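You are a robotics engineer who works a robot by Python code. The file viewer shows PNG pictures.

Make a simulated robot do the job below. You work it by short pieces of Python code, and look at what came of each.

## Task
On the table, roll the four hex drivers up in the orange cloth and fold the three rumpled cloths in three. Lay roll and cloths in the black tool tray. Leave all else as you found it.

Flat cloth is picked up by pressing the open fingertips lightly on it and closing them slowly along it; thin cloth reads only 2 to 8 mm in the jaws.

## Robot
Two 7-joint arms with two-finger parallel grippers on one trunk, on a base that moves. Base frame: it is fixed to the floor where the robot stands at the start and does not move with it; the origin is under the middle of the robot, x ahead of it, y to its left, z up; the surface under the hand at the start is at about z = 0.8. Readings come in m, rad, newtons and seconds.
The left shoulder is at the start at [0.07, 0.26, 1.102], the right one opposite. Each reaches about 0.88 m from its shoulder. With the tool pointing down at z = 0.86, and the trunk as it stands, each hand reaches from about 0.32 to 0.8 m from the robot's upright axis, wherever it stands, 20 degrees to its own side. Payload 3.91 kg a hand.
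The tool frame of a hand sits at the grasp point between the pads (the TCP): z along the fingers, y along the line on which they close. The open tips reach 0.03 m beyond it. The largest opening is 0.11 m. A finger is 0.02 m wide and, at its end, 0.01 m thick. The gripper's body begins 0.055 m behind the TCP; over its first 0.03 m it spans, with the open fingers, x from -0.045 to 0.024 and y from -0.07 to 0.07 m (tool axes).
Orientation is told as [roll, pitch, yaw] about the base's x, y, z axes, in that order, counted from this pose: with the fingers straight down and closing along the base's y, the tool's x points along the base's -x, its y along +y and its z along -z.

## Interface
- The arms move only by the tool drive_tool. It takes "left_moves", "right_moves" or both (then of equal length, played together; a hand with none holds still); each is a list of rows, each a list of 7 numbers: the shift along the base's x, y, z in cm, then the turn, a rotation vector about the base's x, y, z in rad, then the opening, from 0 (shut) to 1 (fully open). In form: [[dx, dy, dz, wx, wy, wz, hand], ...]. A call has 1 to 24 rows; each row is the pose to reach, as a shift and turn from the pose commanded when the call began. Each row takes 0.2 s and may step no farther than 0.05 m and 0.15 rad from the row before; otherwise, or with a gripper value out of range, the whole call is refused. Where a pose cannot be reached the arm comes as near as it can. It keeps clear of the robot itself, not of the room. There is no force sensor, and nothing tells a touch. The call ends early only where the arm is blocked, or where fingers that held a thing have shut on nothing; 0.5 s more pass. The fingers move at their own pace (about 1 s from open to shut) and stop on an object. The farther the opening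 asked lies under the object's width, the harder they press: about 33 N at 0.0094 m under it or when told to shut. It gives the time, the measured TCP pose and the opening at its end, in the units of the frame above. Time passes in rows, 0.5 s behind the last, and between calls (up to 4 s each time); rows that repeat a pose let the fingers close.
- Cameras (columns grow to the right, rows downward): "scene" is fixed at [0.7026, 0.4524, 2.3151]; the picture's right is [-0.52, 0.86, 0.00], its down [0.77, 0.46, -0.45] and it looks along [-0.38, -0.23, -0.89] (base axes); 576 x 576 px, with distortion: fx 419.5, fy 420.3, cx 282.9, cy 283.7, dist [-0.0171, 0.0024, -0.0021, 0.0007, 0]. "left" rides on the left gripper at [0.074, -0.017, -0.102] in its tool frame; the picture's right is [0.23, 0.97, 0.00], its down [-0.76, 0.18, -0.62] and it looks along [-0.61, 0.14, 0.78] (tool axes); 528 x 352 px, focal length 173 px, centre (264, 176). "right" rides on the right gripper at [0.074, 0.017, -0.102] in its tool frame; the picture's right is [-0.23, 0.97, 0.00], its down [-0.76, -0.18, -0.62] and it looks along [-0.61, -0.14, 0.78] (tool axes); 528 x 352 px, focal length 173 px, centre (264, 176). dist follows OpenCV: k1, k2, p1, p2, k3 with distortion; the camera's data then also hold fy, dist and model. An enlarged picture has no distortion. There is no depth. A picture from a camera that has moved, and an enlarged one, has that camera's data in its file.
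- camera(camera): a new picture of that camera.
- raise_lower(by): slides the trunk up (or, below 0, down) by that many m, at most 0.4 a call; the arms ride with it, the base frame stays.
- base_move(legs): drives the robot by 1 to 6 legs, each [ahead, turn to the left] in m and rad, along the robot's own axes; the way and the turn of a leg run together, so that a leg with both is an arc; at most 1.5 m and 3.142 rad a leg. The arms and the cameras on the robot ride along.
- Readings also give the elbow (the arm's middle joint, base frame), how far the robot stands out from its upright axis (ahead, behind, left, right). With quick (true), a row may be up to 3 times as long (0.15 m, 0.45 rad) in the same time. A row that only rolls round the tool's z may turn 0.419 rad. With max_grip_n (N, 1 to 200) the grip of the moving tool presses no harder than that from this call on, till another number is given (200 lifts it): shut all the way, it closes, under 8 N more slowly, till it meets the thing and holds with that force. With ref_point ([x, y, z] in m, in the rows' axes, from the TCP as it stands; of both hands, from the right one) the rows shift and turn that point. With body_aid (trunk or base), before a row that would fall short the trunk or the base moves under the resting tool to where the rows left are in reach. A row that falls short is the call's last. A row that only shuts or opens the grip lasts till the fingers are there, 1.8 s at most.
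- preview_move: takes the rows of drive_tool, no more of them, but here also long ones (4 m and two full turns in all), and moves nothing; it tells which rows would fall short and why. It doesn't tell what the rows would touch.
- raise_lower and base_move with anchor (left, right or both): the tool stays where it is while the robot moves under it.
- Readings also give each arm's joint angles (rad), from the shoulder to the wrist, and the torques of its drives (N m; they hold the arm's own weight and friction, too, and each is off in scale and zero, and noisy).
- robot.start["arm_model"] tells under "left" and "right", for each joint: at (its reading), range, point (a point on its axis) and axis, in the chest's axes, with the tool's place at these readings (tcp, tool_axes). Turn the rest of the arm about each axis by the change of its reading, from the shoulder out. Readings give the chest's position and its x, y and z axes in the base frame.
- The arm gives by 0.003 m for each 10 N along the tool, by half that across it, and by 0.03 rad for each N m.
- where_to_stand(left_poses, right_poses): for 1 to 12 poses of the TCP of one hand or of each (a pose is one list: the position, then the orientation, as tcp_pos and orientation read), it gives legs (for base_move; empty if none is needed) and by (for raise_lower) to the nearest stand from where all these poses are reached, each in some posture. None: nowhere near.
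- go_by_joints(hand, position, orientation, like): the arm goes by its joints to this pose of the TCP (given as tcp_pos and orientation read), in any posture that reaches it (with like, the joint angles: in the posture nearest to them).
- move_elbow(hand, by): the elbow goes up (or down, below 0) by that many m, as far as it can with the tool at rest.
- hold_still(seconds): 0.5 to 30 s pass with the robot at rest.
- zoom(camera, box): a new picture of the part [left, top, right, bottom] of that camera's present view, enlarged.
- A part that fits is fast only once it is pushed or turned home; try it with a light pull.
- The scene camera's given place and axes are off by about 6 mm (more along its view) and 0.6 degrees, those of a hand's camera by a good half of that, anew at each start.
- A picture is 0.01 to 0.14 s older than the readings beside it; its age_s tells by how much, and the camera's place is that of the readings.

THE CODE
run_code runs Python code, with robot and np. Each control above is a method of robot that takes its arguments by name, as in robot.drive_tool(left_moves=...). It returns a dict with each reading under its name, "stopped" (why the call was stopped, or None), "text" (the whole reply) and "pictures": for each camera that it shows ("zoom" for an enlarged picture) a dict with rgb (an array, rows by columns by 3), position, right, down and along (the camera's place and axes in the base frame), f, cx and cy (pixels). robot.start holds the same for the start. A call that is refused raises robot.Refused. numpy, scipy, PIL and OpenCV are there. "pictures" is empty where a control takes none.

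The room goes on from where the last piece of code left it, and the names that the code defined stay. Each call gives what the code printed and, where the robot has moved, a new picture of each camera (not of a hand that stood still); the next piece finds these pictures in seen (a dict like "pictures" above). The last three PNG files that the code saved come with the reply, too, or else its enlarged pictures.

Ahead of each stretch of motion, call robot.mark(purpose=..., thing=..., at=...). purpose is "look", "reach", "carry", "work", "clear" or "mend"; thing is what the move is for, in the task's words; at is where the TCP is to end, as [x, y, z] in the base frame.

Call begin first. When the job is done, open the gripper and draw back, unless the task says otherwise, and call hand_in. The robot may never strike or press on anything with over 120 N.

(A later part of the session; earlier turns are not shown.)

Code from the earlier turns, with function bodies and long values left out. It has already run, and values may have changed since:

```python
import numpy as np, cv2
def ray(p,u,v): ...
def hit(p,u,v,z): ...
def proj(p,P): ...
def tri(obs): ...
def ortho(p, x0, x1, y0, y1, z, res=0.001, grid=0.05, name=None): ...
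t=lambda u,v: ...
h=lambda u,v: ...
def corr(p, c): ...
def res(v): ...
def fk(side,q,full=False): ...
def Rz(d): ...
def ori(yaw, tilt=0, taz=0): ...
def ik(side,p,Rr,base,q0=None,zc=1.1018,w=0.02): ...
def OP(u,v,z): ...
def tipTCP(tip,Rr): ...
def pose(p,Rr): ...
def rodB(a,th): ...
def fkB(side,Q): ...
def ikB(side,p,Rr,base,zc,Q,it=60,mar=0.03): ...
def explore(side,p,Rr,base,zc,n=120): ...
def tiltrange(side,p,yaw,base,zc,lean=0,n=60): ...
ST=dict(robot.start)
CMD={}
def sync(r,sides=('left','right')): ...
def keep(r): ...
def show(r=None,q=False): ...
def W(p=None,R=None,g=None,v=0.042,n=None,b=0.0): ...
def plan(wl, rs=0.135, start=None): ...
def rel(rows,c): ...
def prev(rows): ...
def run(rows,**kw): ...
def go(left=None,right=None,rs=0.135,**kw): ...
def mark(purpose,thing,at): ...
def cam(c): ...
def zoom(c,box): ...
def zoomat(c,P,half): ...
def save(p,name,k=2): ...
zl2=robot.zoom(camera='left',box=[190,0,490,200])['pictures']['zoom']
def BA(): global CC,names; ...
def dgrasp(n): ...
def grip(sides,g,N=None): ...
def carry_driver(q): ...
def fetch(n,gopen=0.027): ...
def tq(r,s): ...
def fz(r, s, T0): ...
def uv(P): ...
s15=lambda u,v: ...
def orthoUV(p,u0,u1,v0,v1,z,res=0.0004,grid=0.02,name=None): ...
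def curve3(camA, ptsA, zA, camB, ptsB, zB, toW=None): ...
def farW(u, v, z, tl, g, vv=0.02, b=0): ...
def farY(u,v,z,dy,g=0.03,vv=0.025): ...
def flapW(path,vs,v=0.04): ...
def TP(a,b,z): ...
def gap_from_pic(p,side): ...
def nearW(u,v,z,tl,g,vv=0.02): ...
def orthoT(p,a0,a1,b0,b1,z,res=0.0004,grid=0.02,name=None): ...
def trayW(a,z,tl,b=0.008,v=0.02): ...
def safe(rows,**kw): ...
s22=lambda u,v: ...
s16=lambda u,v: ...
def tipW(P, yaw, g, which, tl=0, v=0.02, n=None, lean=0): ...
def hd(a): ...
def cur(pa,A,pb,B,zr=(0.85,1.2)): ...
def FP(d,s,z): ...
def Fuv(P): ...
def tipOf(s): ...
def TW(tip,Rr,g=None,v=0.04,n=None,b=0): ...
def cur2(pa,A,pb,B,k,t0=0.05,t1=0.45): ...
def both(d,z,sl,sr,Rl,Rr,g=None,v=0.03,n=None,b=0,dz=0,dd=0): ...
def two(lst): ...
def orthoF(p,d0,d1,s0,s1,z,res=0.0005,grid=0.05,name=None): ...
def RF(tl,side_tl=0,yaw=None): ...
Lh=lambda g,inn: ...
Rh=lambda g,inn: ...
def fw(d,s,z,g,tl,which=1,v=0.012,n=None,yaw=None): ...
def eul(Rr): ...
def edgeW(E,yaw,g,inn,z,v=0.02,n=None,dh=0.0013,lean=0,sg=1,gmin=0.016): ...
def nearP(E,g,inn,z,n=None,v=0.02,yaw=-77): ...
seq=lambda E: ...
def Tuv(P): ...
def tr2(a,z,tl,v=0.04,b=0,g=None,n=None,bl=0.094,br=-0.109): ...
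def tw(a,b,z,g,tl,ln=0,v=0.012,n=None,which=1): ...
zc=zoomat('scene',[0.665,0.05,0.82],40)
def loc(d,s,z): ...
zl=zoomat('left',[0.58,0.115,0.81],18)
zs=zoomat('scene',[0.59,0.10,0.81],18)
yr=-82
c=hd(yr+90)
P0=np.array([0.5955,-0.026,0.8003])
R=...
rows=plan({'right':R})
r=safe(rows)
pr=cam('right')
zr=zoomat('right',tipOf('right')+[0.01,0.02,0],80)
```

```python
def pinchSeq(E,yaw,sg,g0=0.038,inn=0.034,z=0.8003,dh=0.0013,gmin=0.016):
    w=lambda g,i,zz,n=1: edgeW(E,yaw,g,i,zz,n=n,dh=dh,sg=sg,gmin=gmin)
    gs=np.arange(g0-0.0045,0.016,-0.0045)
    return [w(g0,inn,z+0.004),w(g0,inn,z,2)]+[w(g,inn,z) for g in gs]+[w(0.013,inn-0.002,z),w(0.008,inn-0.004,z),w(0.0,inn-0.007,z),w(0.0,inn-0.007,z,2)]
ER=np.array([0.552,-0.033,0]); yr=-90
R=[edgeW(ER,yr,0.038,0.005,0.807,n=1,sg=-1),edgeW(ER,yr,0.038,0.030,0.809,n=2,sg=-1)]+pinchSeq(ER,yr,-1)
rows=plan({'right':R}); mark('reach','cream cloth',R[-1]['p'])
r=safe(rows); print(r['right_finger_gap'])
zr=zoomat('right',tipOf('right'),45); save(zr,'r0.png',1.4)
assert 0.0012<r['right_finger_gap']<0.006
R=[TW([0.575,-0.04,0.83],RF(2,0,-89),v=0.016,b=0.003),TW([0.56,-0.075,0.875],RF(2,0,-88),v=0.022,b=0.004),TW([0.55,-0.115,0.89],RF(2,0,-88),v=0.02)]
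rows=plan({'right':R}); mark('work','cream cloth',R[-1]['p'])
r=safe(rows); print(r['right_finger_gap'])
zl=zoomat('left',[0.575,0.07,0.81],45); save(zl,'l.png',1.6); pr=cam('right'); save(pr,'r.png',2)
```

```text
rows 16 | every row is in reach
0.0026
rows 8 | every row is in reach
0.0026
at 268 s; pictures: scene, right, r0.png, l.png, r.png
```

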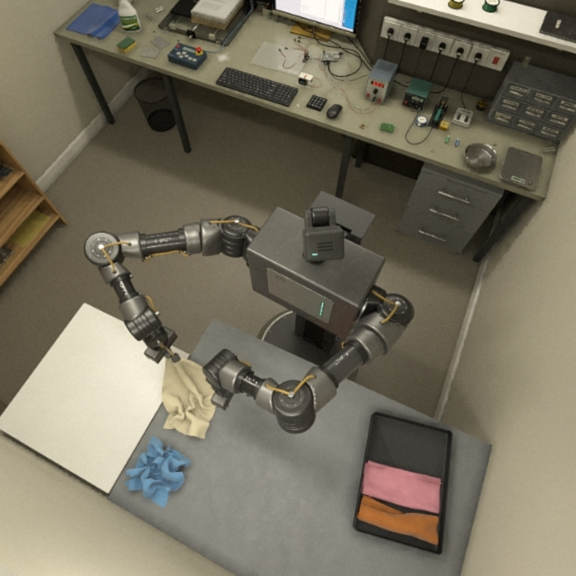

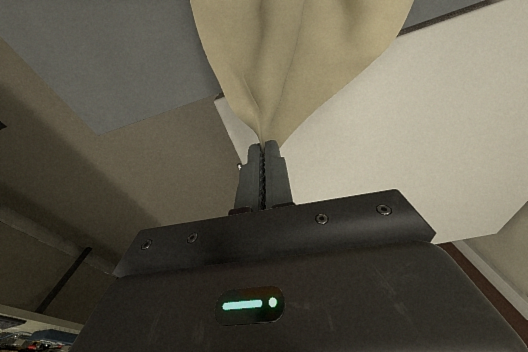

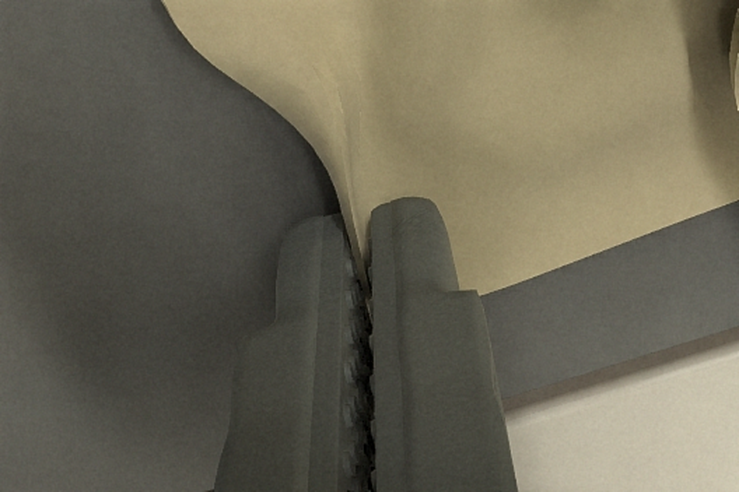

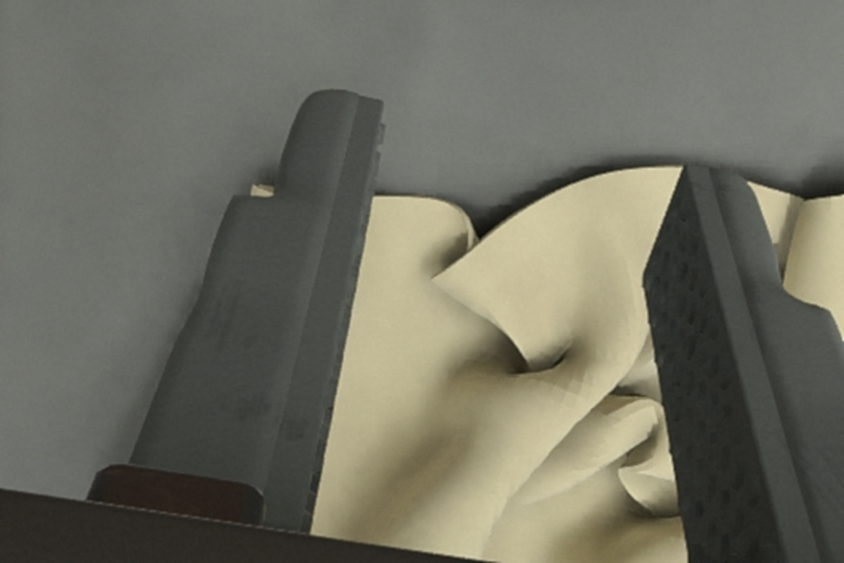

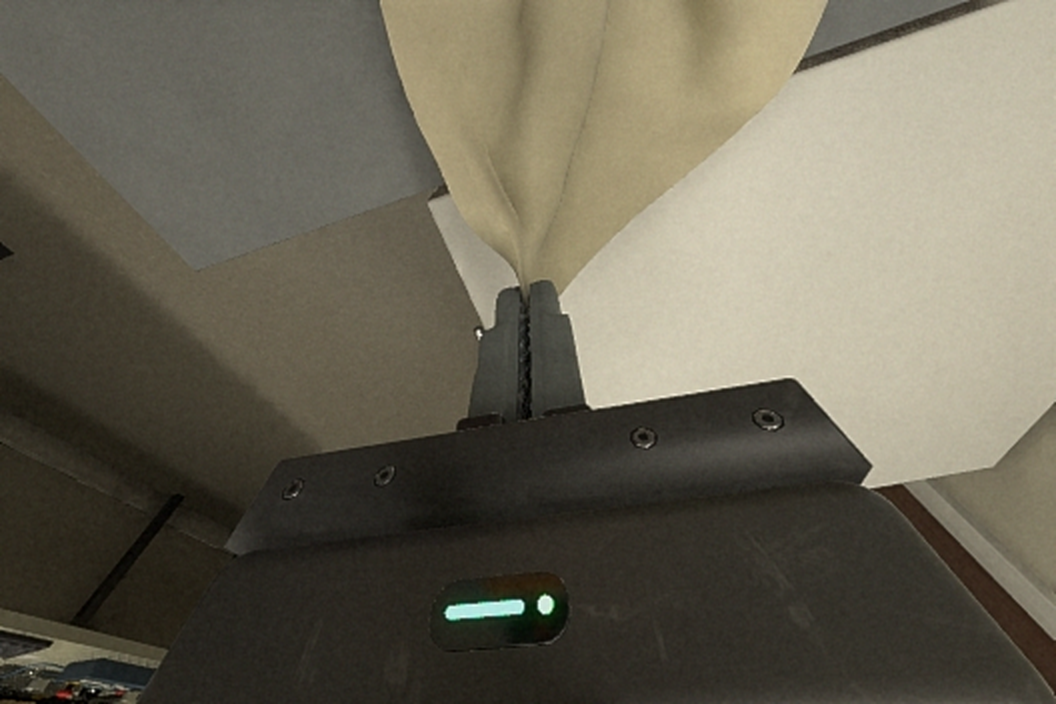

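```python
zs=zoomat('scene',[0.62,0.03,0.82],45); _=ortho(zs,0.48,0.78,-0.13,0.17,0.805,res=0.0003,name='o1.png')
zl=zoomat('left',[0.55,0.095,0.805],22); save(zl,'l.png',2)
pl=cam('left'); save(pl,'l2.png',2)
```

```text
at 268 s; pictures: o1.png, l.png, l2.png
```

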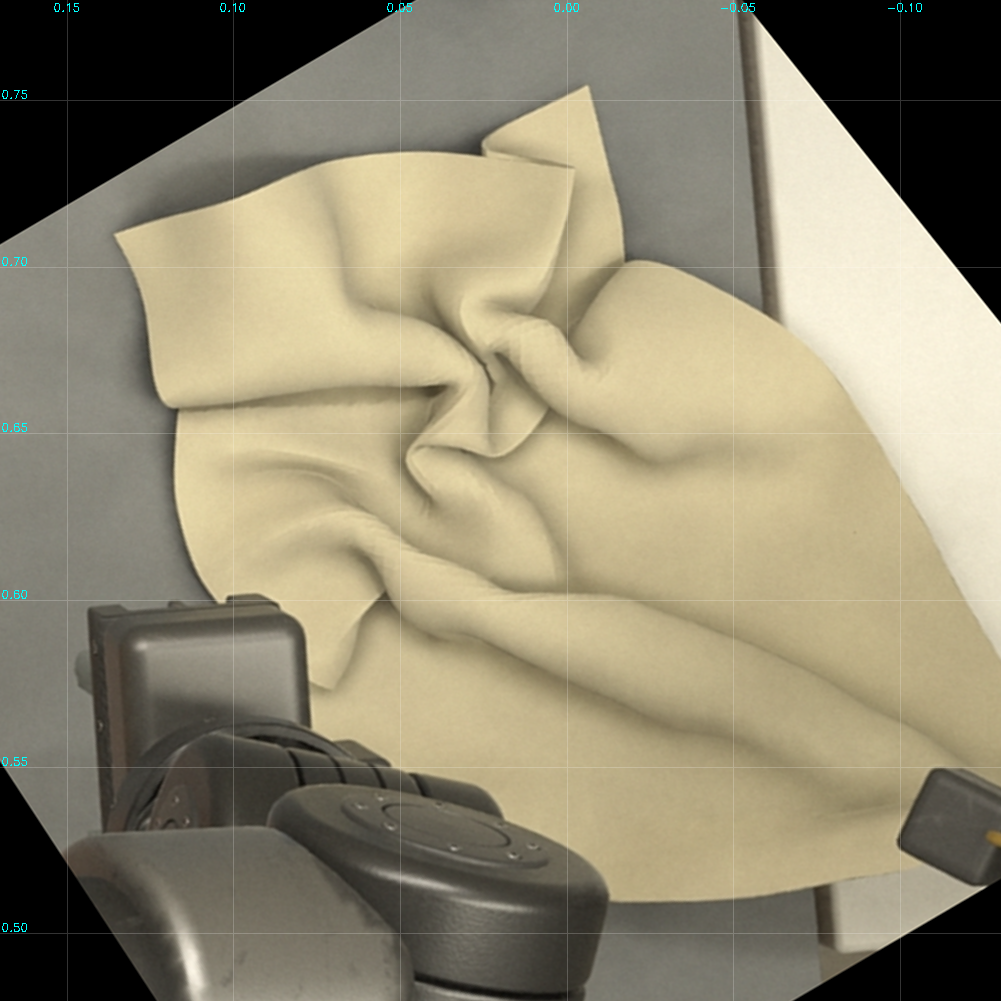

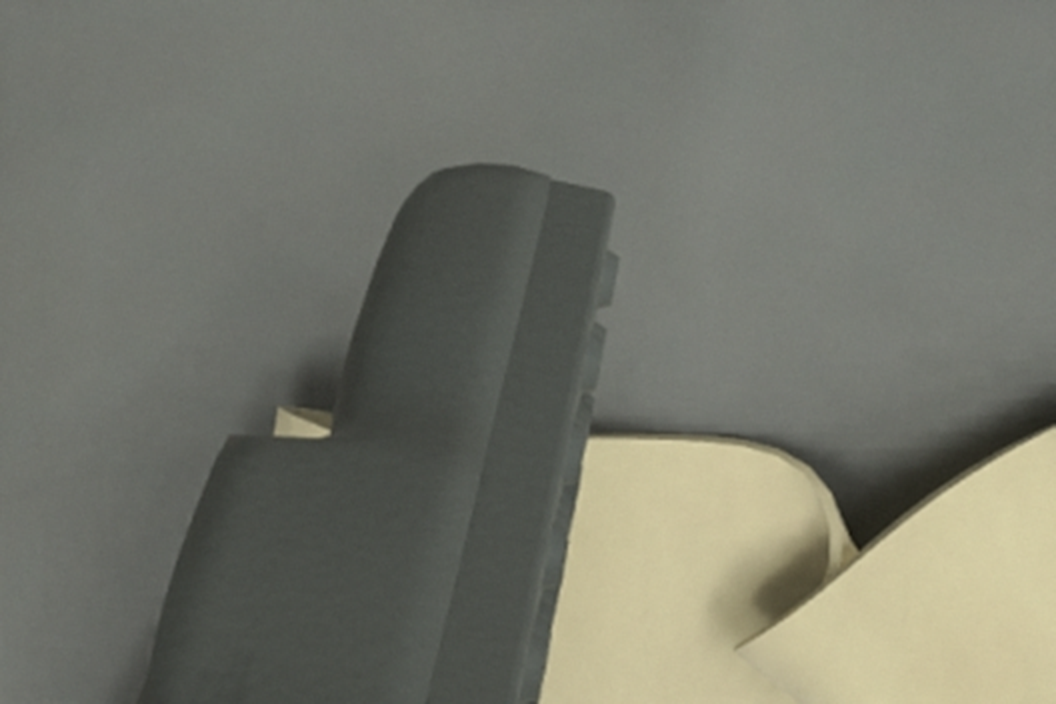

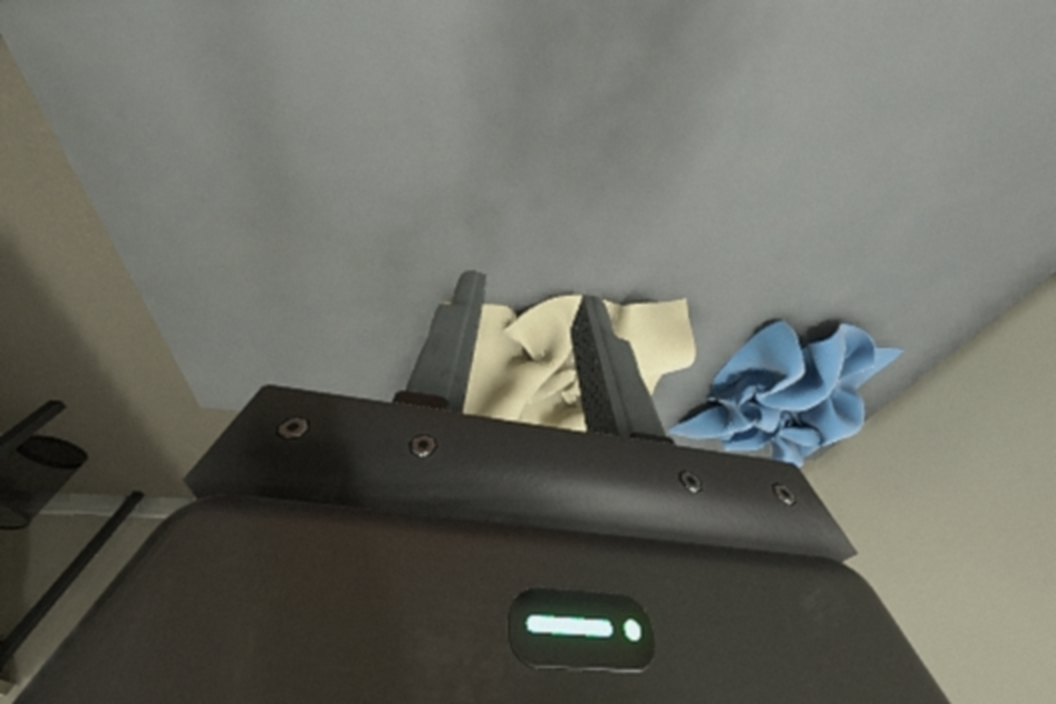

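```python
Cn=hit(zl,139,203.5,0.803); print(Cn, hit(zl,370,219,0.803))
L=[TW([Cn[0]+0.016,Cn[1]-0.010,0.838],RF(2,0,-90),0.038,v=0.03)]
rows=plan({'left':L}); mark('reach','cream cloth',L[-1]['p']); r=safe(rows)
zl2=zoomat('left',Cn+[0.015,-0.015,0],50); save(zl2,'l.png',2); _=ortho(zl2,0.48,0.60,0.03,0.15,0.802,res=0.00015,grid=0.01,name='o1.png')
```

```text
[0.5286 0.0825 0.803 ] [0.5715 0.0911 0.803 ]
rows 4 | left hand would fall short: row 4 (row 4: joint 2, 5 at its end (1 is at the shoulder); short by 0.004 m and 0.0 rad; the last pose is in reach with the trunk moved by -0.1 m; with body_aid the robot looks for a place from which the rows are in reach)
Traceback (most recent call last):
  File "code120", line 3, in <module>
    rows=plan({'left':L}); mark('reach','cream cloth',L[-1]['p']); r=safe(rows)
                                                                     ~~~~^^^^^^
  File "code66", line 5, in safe
    assert 'every row is in reach' in r['text'], 'not in reach'
           ^^^^^^^^^^^^^^^^^^^^^^^^^^^^^^^^^^^^
AssertionError: not in reach
at 268 s; pictures: scene
```

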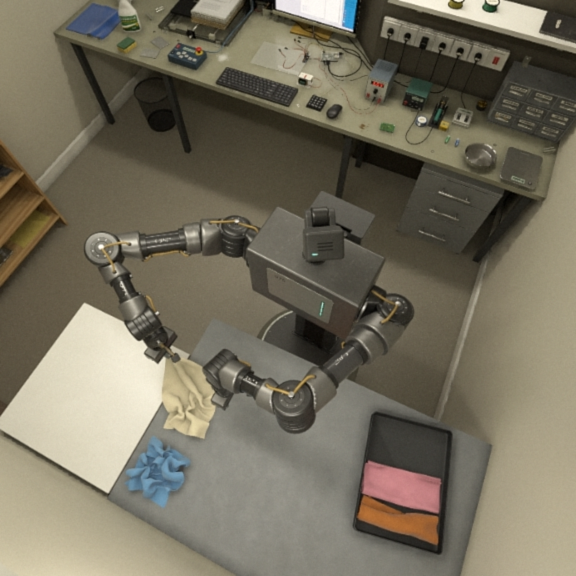

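```python
mark('reach','cream cloth',[0.546,0.078,0.935])
r=robot.base_move(legs=[[0.0,-0.175]],anchor='right'); keep(r); sync(r); print(r['stopped'],r['robot x, y, heading'],r['time_s'],r['right_finger_gap'],tipOf('left'),tipOf('right'))
L=[TW([Cn[0]+0.016,Cn[1]-0.010,0.838],RF(2,0,-90),0.038,v=0.03)]
rows=plan({'left':L}); mark('reach','cream cloth',L[-1]['p']); r=safe(rows)
zl2=zoomat('left',Cn+[0.015,-0.015,0],50); save(zl2,'l.png',2); _=ortho(zl2,0.48,0.60,0.03,0.15,0.802,res=0.00015,grid=0.01,name='o1.png')
```

```text
None [0.1106, 0.2236, -0.167] 270.8 0.0026 [0.546  0.0772 0.9056] [ 0.5495 -0.1145  0.8901]
rows 3 | every row is in reach
at 273 s; pictures: scene, left, l.png, o1.png
```

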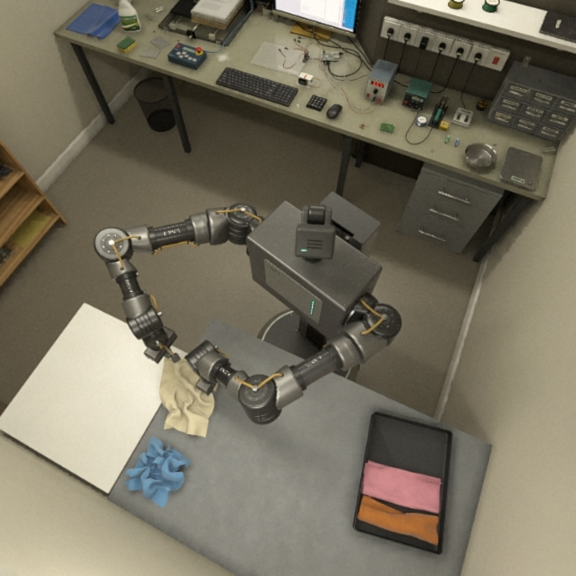

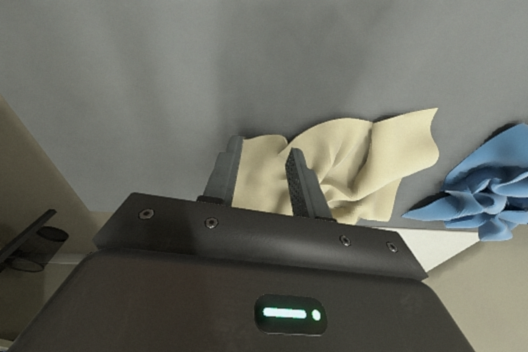

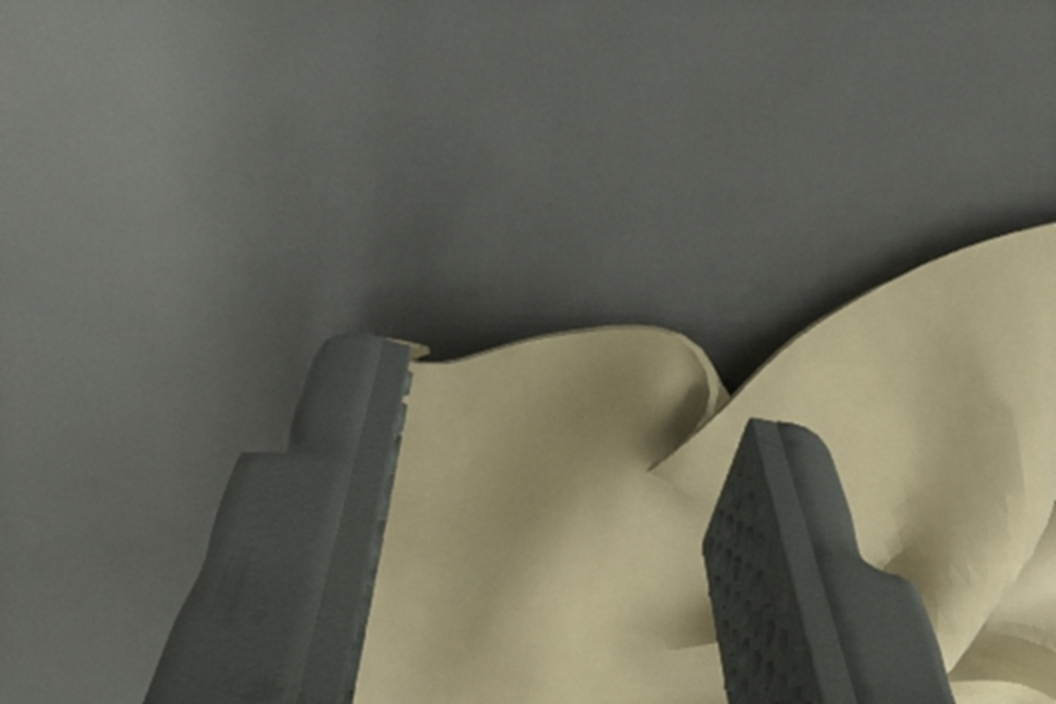

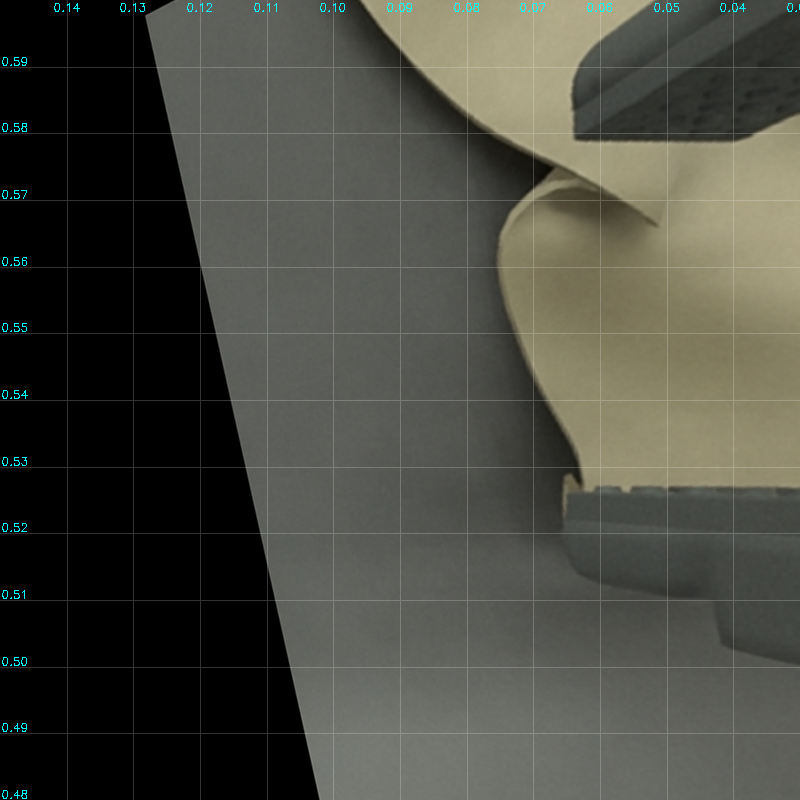

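```python
L=[TW([0.524,0.058,0.828],RF(2,0,-90),0.044,v=0.02)]
rows=plan({'left':L}); mark('reach','cream cloth',L[-1]['p']); r=safe(rows)
zl3=zoomat('left',[0.53,0.06,0.803],45); save(zl3,'l.png',2); _=ortho(zl3,0.48,0.60,0.0,0.12,0.802,res=0.00015,grid=0.01,name='o1.png')
pr=cam('right'); save(pr,'r.png',2)
```

```text
rows 2 | every row is in reach
at 274 s; pictures: scene, left, l.png, o1.png, r.png
```

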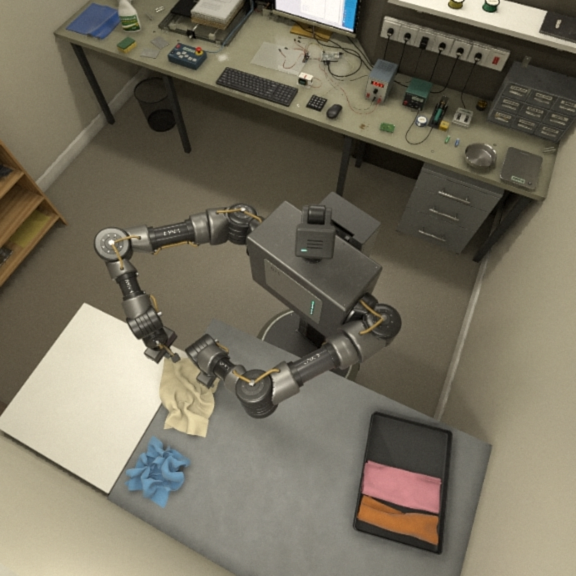

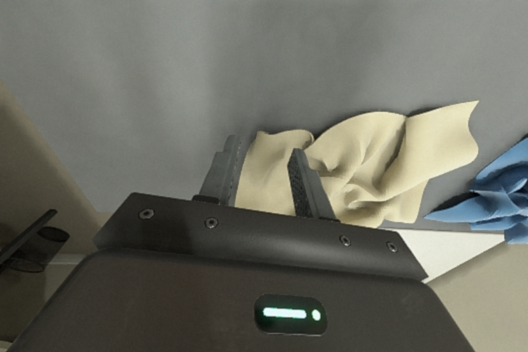

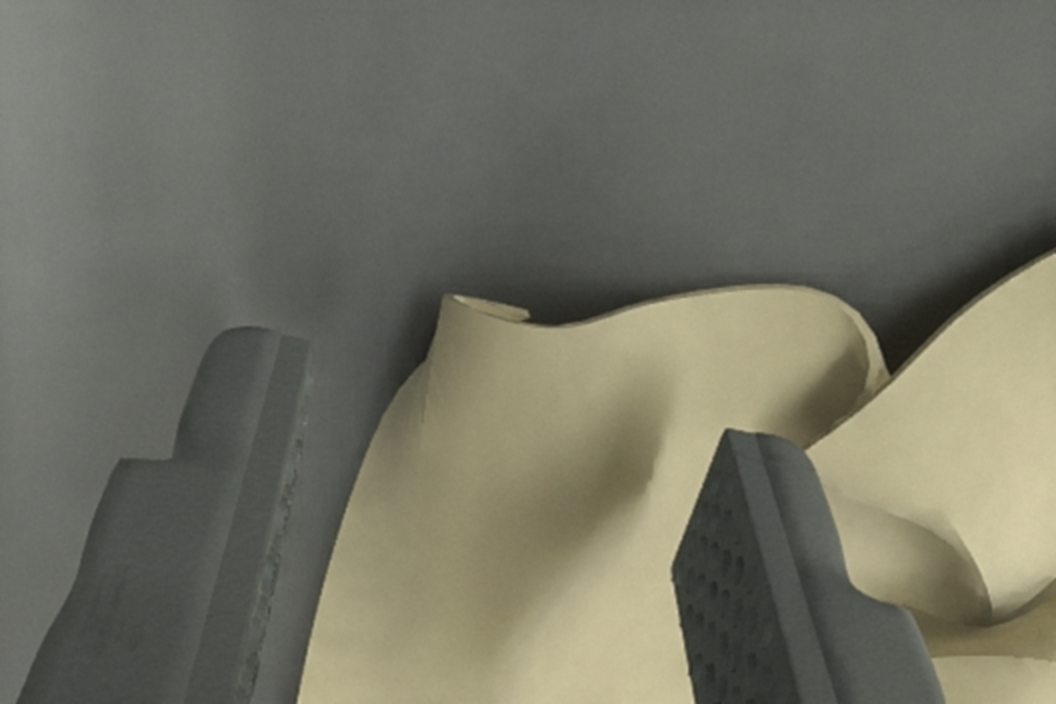

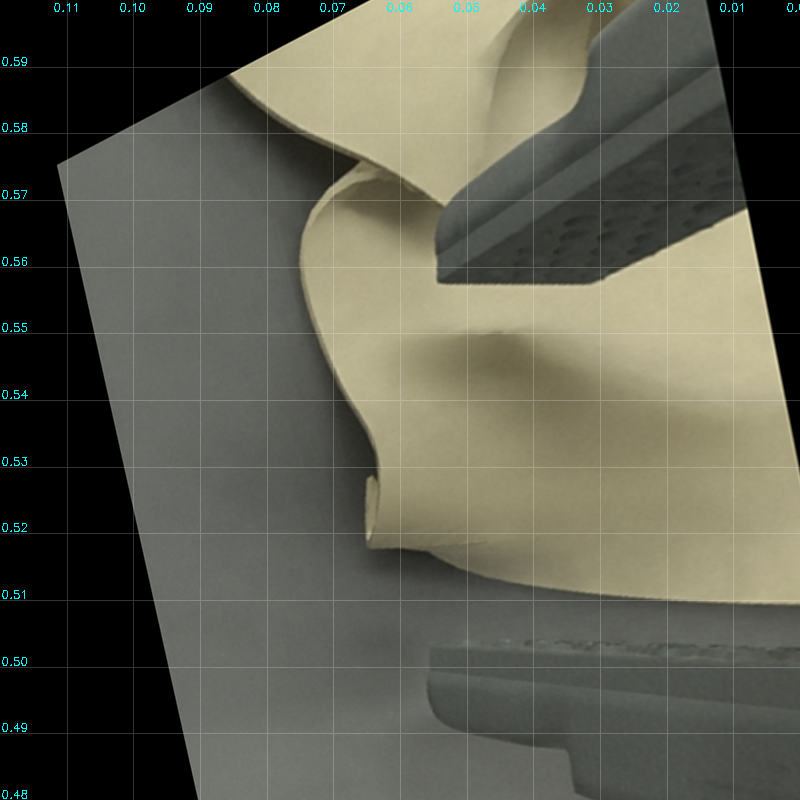

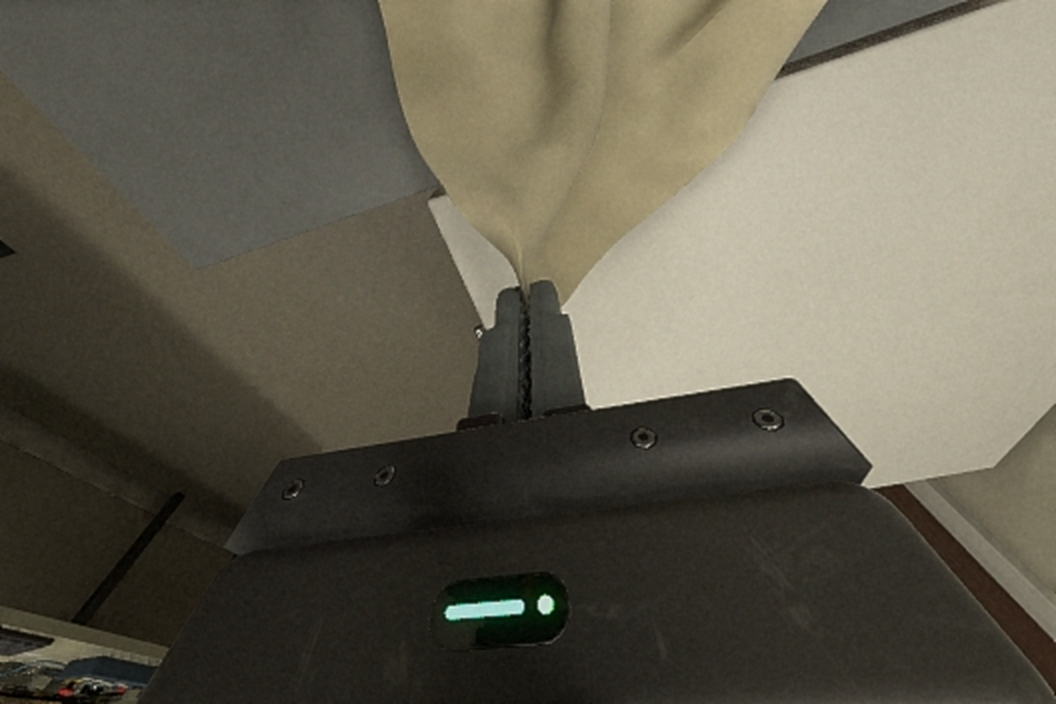

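```python
EL=np.array([0.5125,0.045,0]); yl=-97
L=[edgeW(EL,yl,0.038,0.033,0.815,sg=-1,v=0.015)]+pinchSeq(EL,yl,-1,0.038,0.033)
rows=plan({'left':L}); mark('reach','cream cloth',L[-1]['p']); r=safe(rows); print(r['left_finger_gap'])
zl=zoomat('left',tipOf('left'),45); save(zl,'l0.png',1.4)
assert 0.0012<r['left_finger_gap']<0.006
x,y,hh=ST['robot x, y, heading']; FA=np.degrees(hh); F0=np.array([x,y,0]); fa=hd(FA); fb=hd(FA+90); yF=FA-90
print(Fuv(tipOf('left')),Fuv(tipOf('right')))
L=[TW(FP(0.462,-0.095,0.835),RF(2,0,-98),v=0.018,b=0.003),TW(FP(0.48,-0.06,0.92),RF(1),v=0.035,b=0.004),TW(FP(0.52,0.02,1.10),RF(0),v=0.04,b=0.01),TW(FP(0.55,0.105,1.16),RF(0),v=0.035)]
R=[TW(FP(0.489,-0.262,0.895),RF(2,0,-92),v=0.018,b=0.003),TW(FP(0.495,-0.245,0.935),RF(1,0,-96),v=0.035,b=0.004),TW(FP(0.52,-0.172,1.10),RF(0),v=0.04,b=0.01),TW(FP(0.55,-0.09,1.16),RF(0),v=0.035)]
rows=plan({'left':L,'right':R}); mark('work','cream cloth',L[-1]['p']); r=safe(rows); print(r['left_finger_gap'],r['right_finger_gap'])
zl=zoomat('left',FP(0.55,0.1,0.95),80); save(zl,'l.png',1.6); pr=cam('right'); 
z=zoomat('scene',FP(0.55,0,1.0),70); save(z,'z.png',1.5)
```

```text
rows 14 | every row is in reach
0.0025
[ 0.452  -0.1081  0.8003] [ 0.489  -0.2604  0.8901]
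rows 16 | every row is in reach
0.0026 0.0026
at 285 s; pictures: scene, right, left, l0.png, l.png, z.png
```

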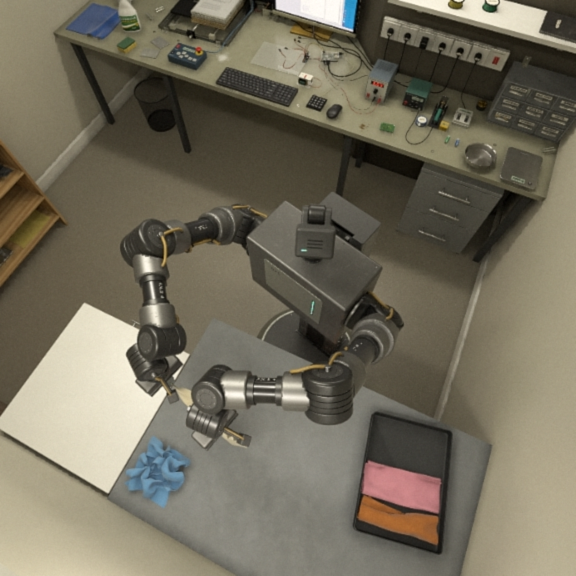

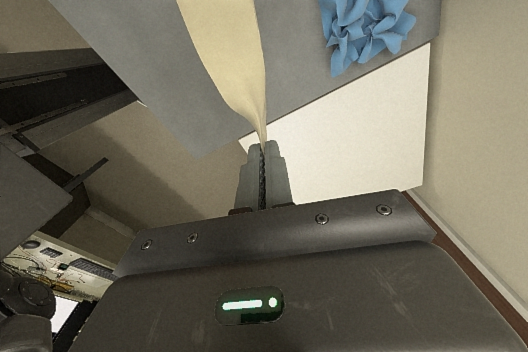

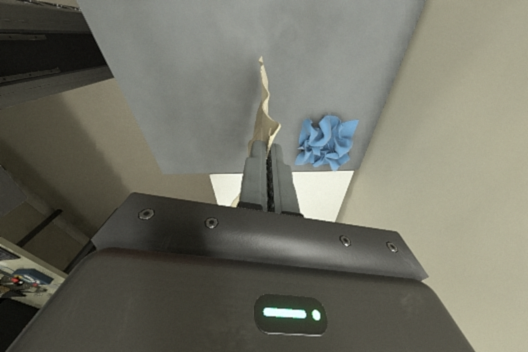

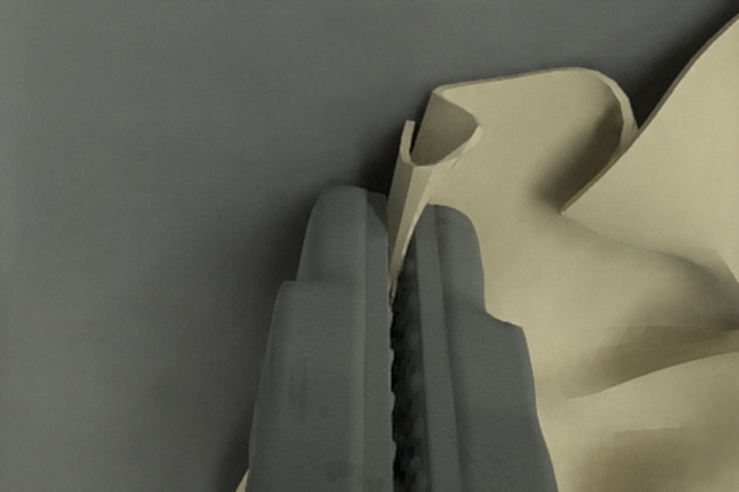

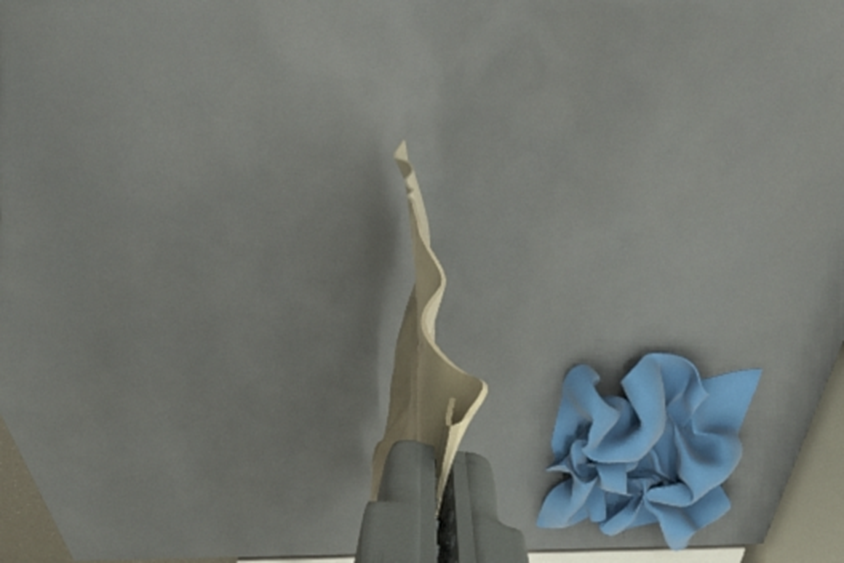

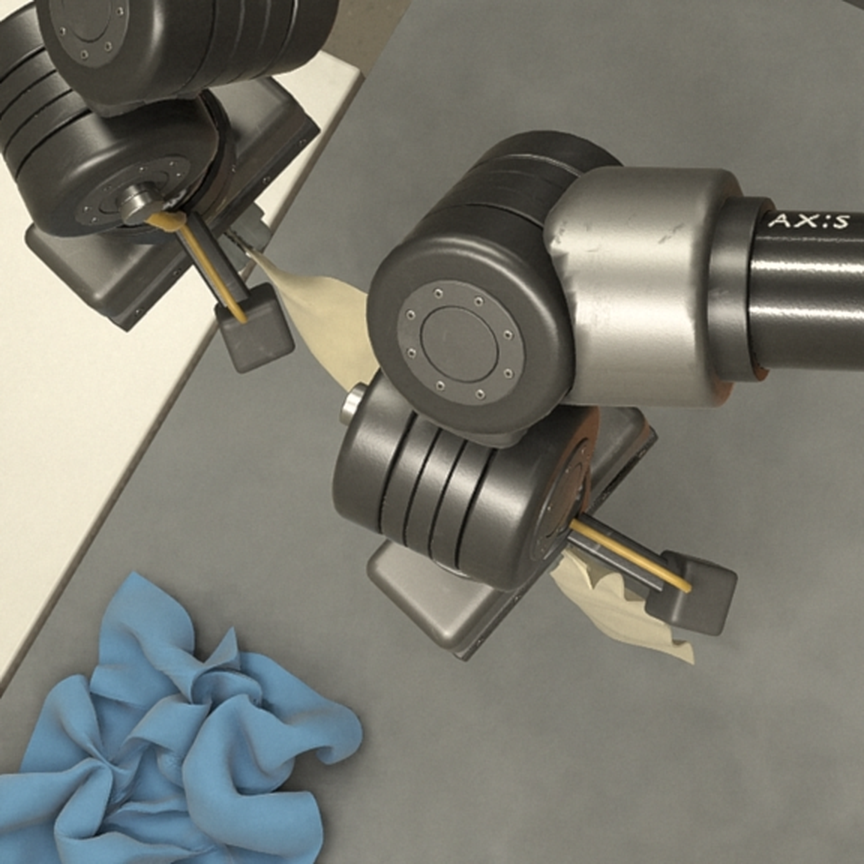

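```python
X,e=tri([(zl,405/1.6,141/1.6),(z,693/1.5,663/1.5)]); print(Fuv(X),e)
pr=cam('right'); save(pr,'r.png',2)
zr=zoomat('right',FP(0.55,-0.03,1.1),80); save(zr,'r2.png',2)
```

```text
[0.5374 0.1595 0.9551] [0.0097227838436934, 0.0097227838436934]
at 286 s; pictures: r.png, r2.png
```

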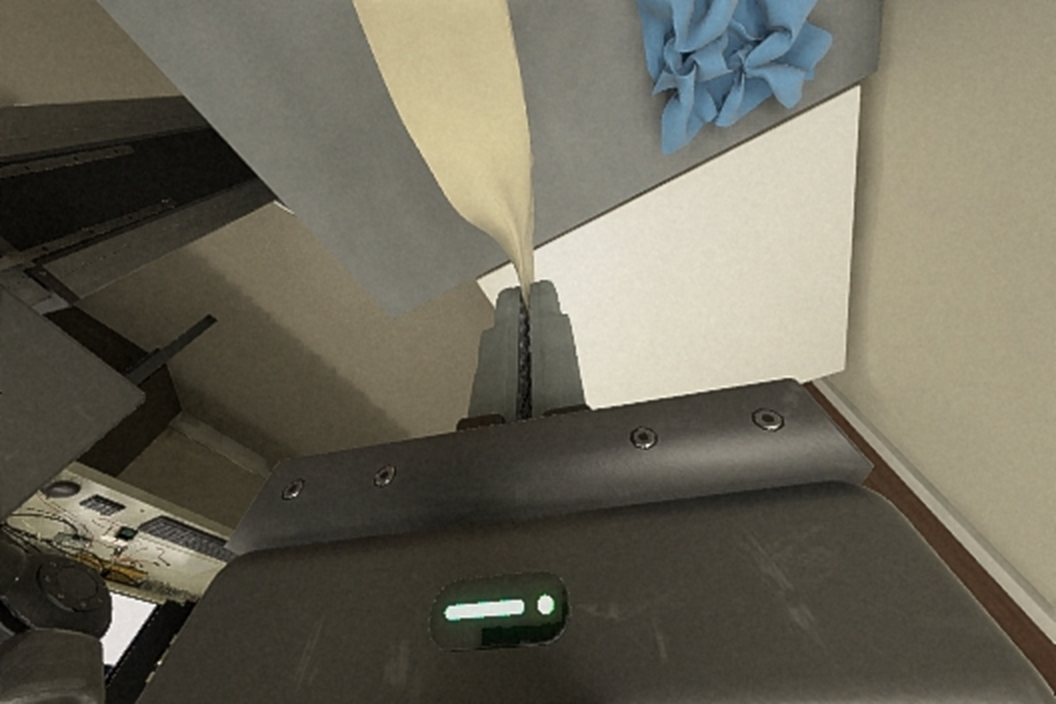

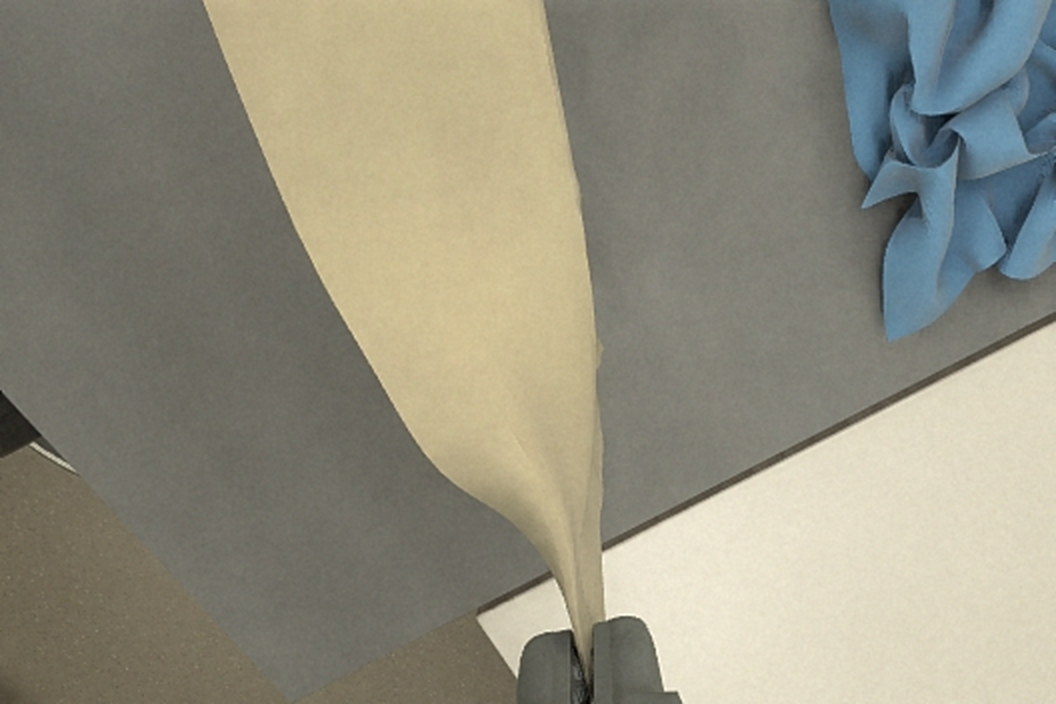

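```python
zl=zoomat('left',FP(0.55,0.1,0.95),80); save(zl,'l.png',1.6)
z=zoomat('scene',FP(0.55,0,1.0),70); save(z,'z.png',1.5)
```

```text
at 286 s; pictures: l.png, z.png
```

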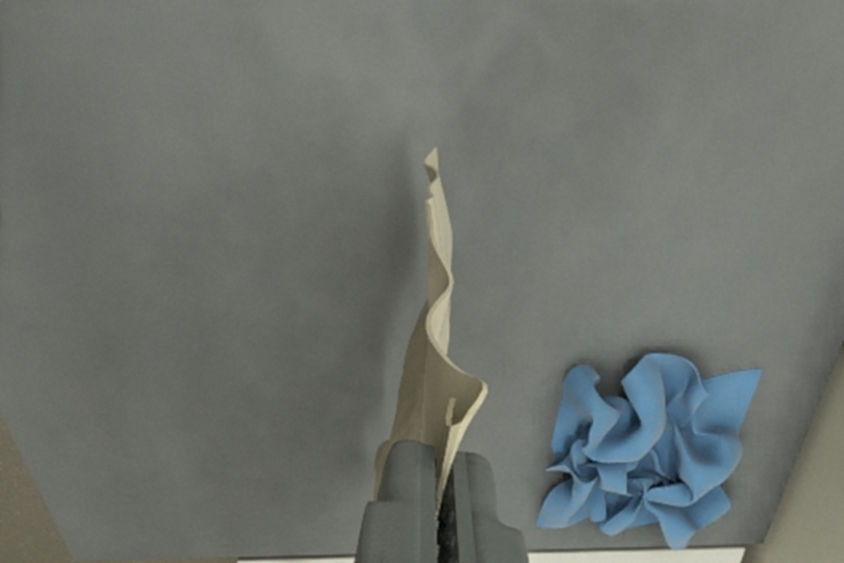

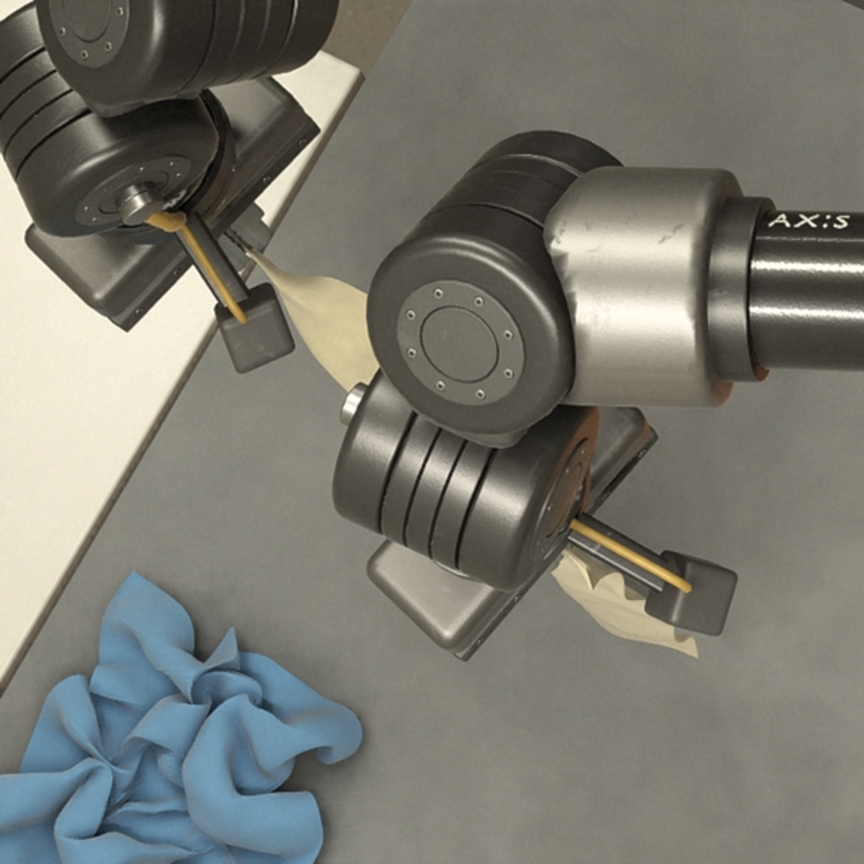

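```python
X,e=tri([(zl,436/1.6,147/1.6),(z,697/1.5,657/1.5)]); print(Fuv(X),e)
for zz in (0.83,0.86,0.89,0.92): print(zz,Fuv(hit(zl,436/1.6,147/1.6,zz)),Fuv(hit(z,697/1.5,657/1.5,zz)))
print(ST['left_elbow'],ST['right_elbow'],ST['left_joint angles'],ST['right_joint angles'])
```

```text
[0.5436 0.1541 0.893 ] [0.00028887194348516587, 0.00028887194348497743]
0.83 [0.5456 0.1498 0.83  ] [0.5432 0.1467 0.83  ]
0.86 [0.5448 0.1518 0.86  ] [0.5433 0.1503 0.86  ]
0.89 [0.5439 0.1538 0.89  ] [0.5433 0.1539 0.89  ]
0.92 [0.5431 0.1557 0.92  ] [0.5434 0.1575 0.92  ]
[0.511, 0.437, 1.468] [0.423, -0.092, 1.464] [2.314, 0.115, -2.119, 1.452, -1.229, 0.78, 1.274] [2.3, 0.068, -2.103, 1.398, -1.25, 0.798, -1.887]
at 286 s; pictures: none, as the robot has not moved
```

```python
def b2(d,z,sc,hw,tl=0,v=0.03,b=0,g=None,n=None,dd=0): return both(d,z,sc+hw,sc-hw,RF(tl),RF(tl),g,v,n,b,0,dd)
lst=[b2(0.598,1.135,0.003,0.099,0,0.02,0.004),b2(0.595,1.10,0.002,0.1005,0,0.018,0.003),b2(0.565,1.06,0.004,0.1005,0,0.02),b2(0.385,0.885,0.018,0.1005,0,0.028)]
rows=plan(two(lst)); mark('work','cream cloth',lst[-1][0]['p'])
r=safe(rows); print(r['left_finger_gap'],r['right_finger_gap'])
pl=cam('left'); pr=cam('right'); 
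z=zoomat('scene',FP(0.49,0,0.82),70)
_=orthoF(z,0.30,0.68,-0.18,0.22,0.802,name='o1.png');_=orthoF(pl,0.30,0.68,-0.18,0.22,0.802,name='o2.png');_=orthoF(pr,0.30,0.68,-0.18,0.22,0.802,name='o3.png')
```

```text
rows 17 | every row is in reach
0.0026 0.0026
at 290 s; pictures: scene, right, left, o1.png, o2.png, o3.png
```

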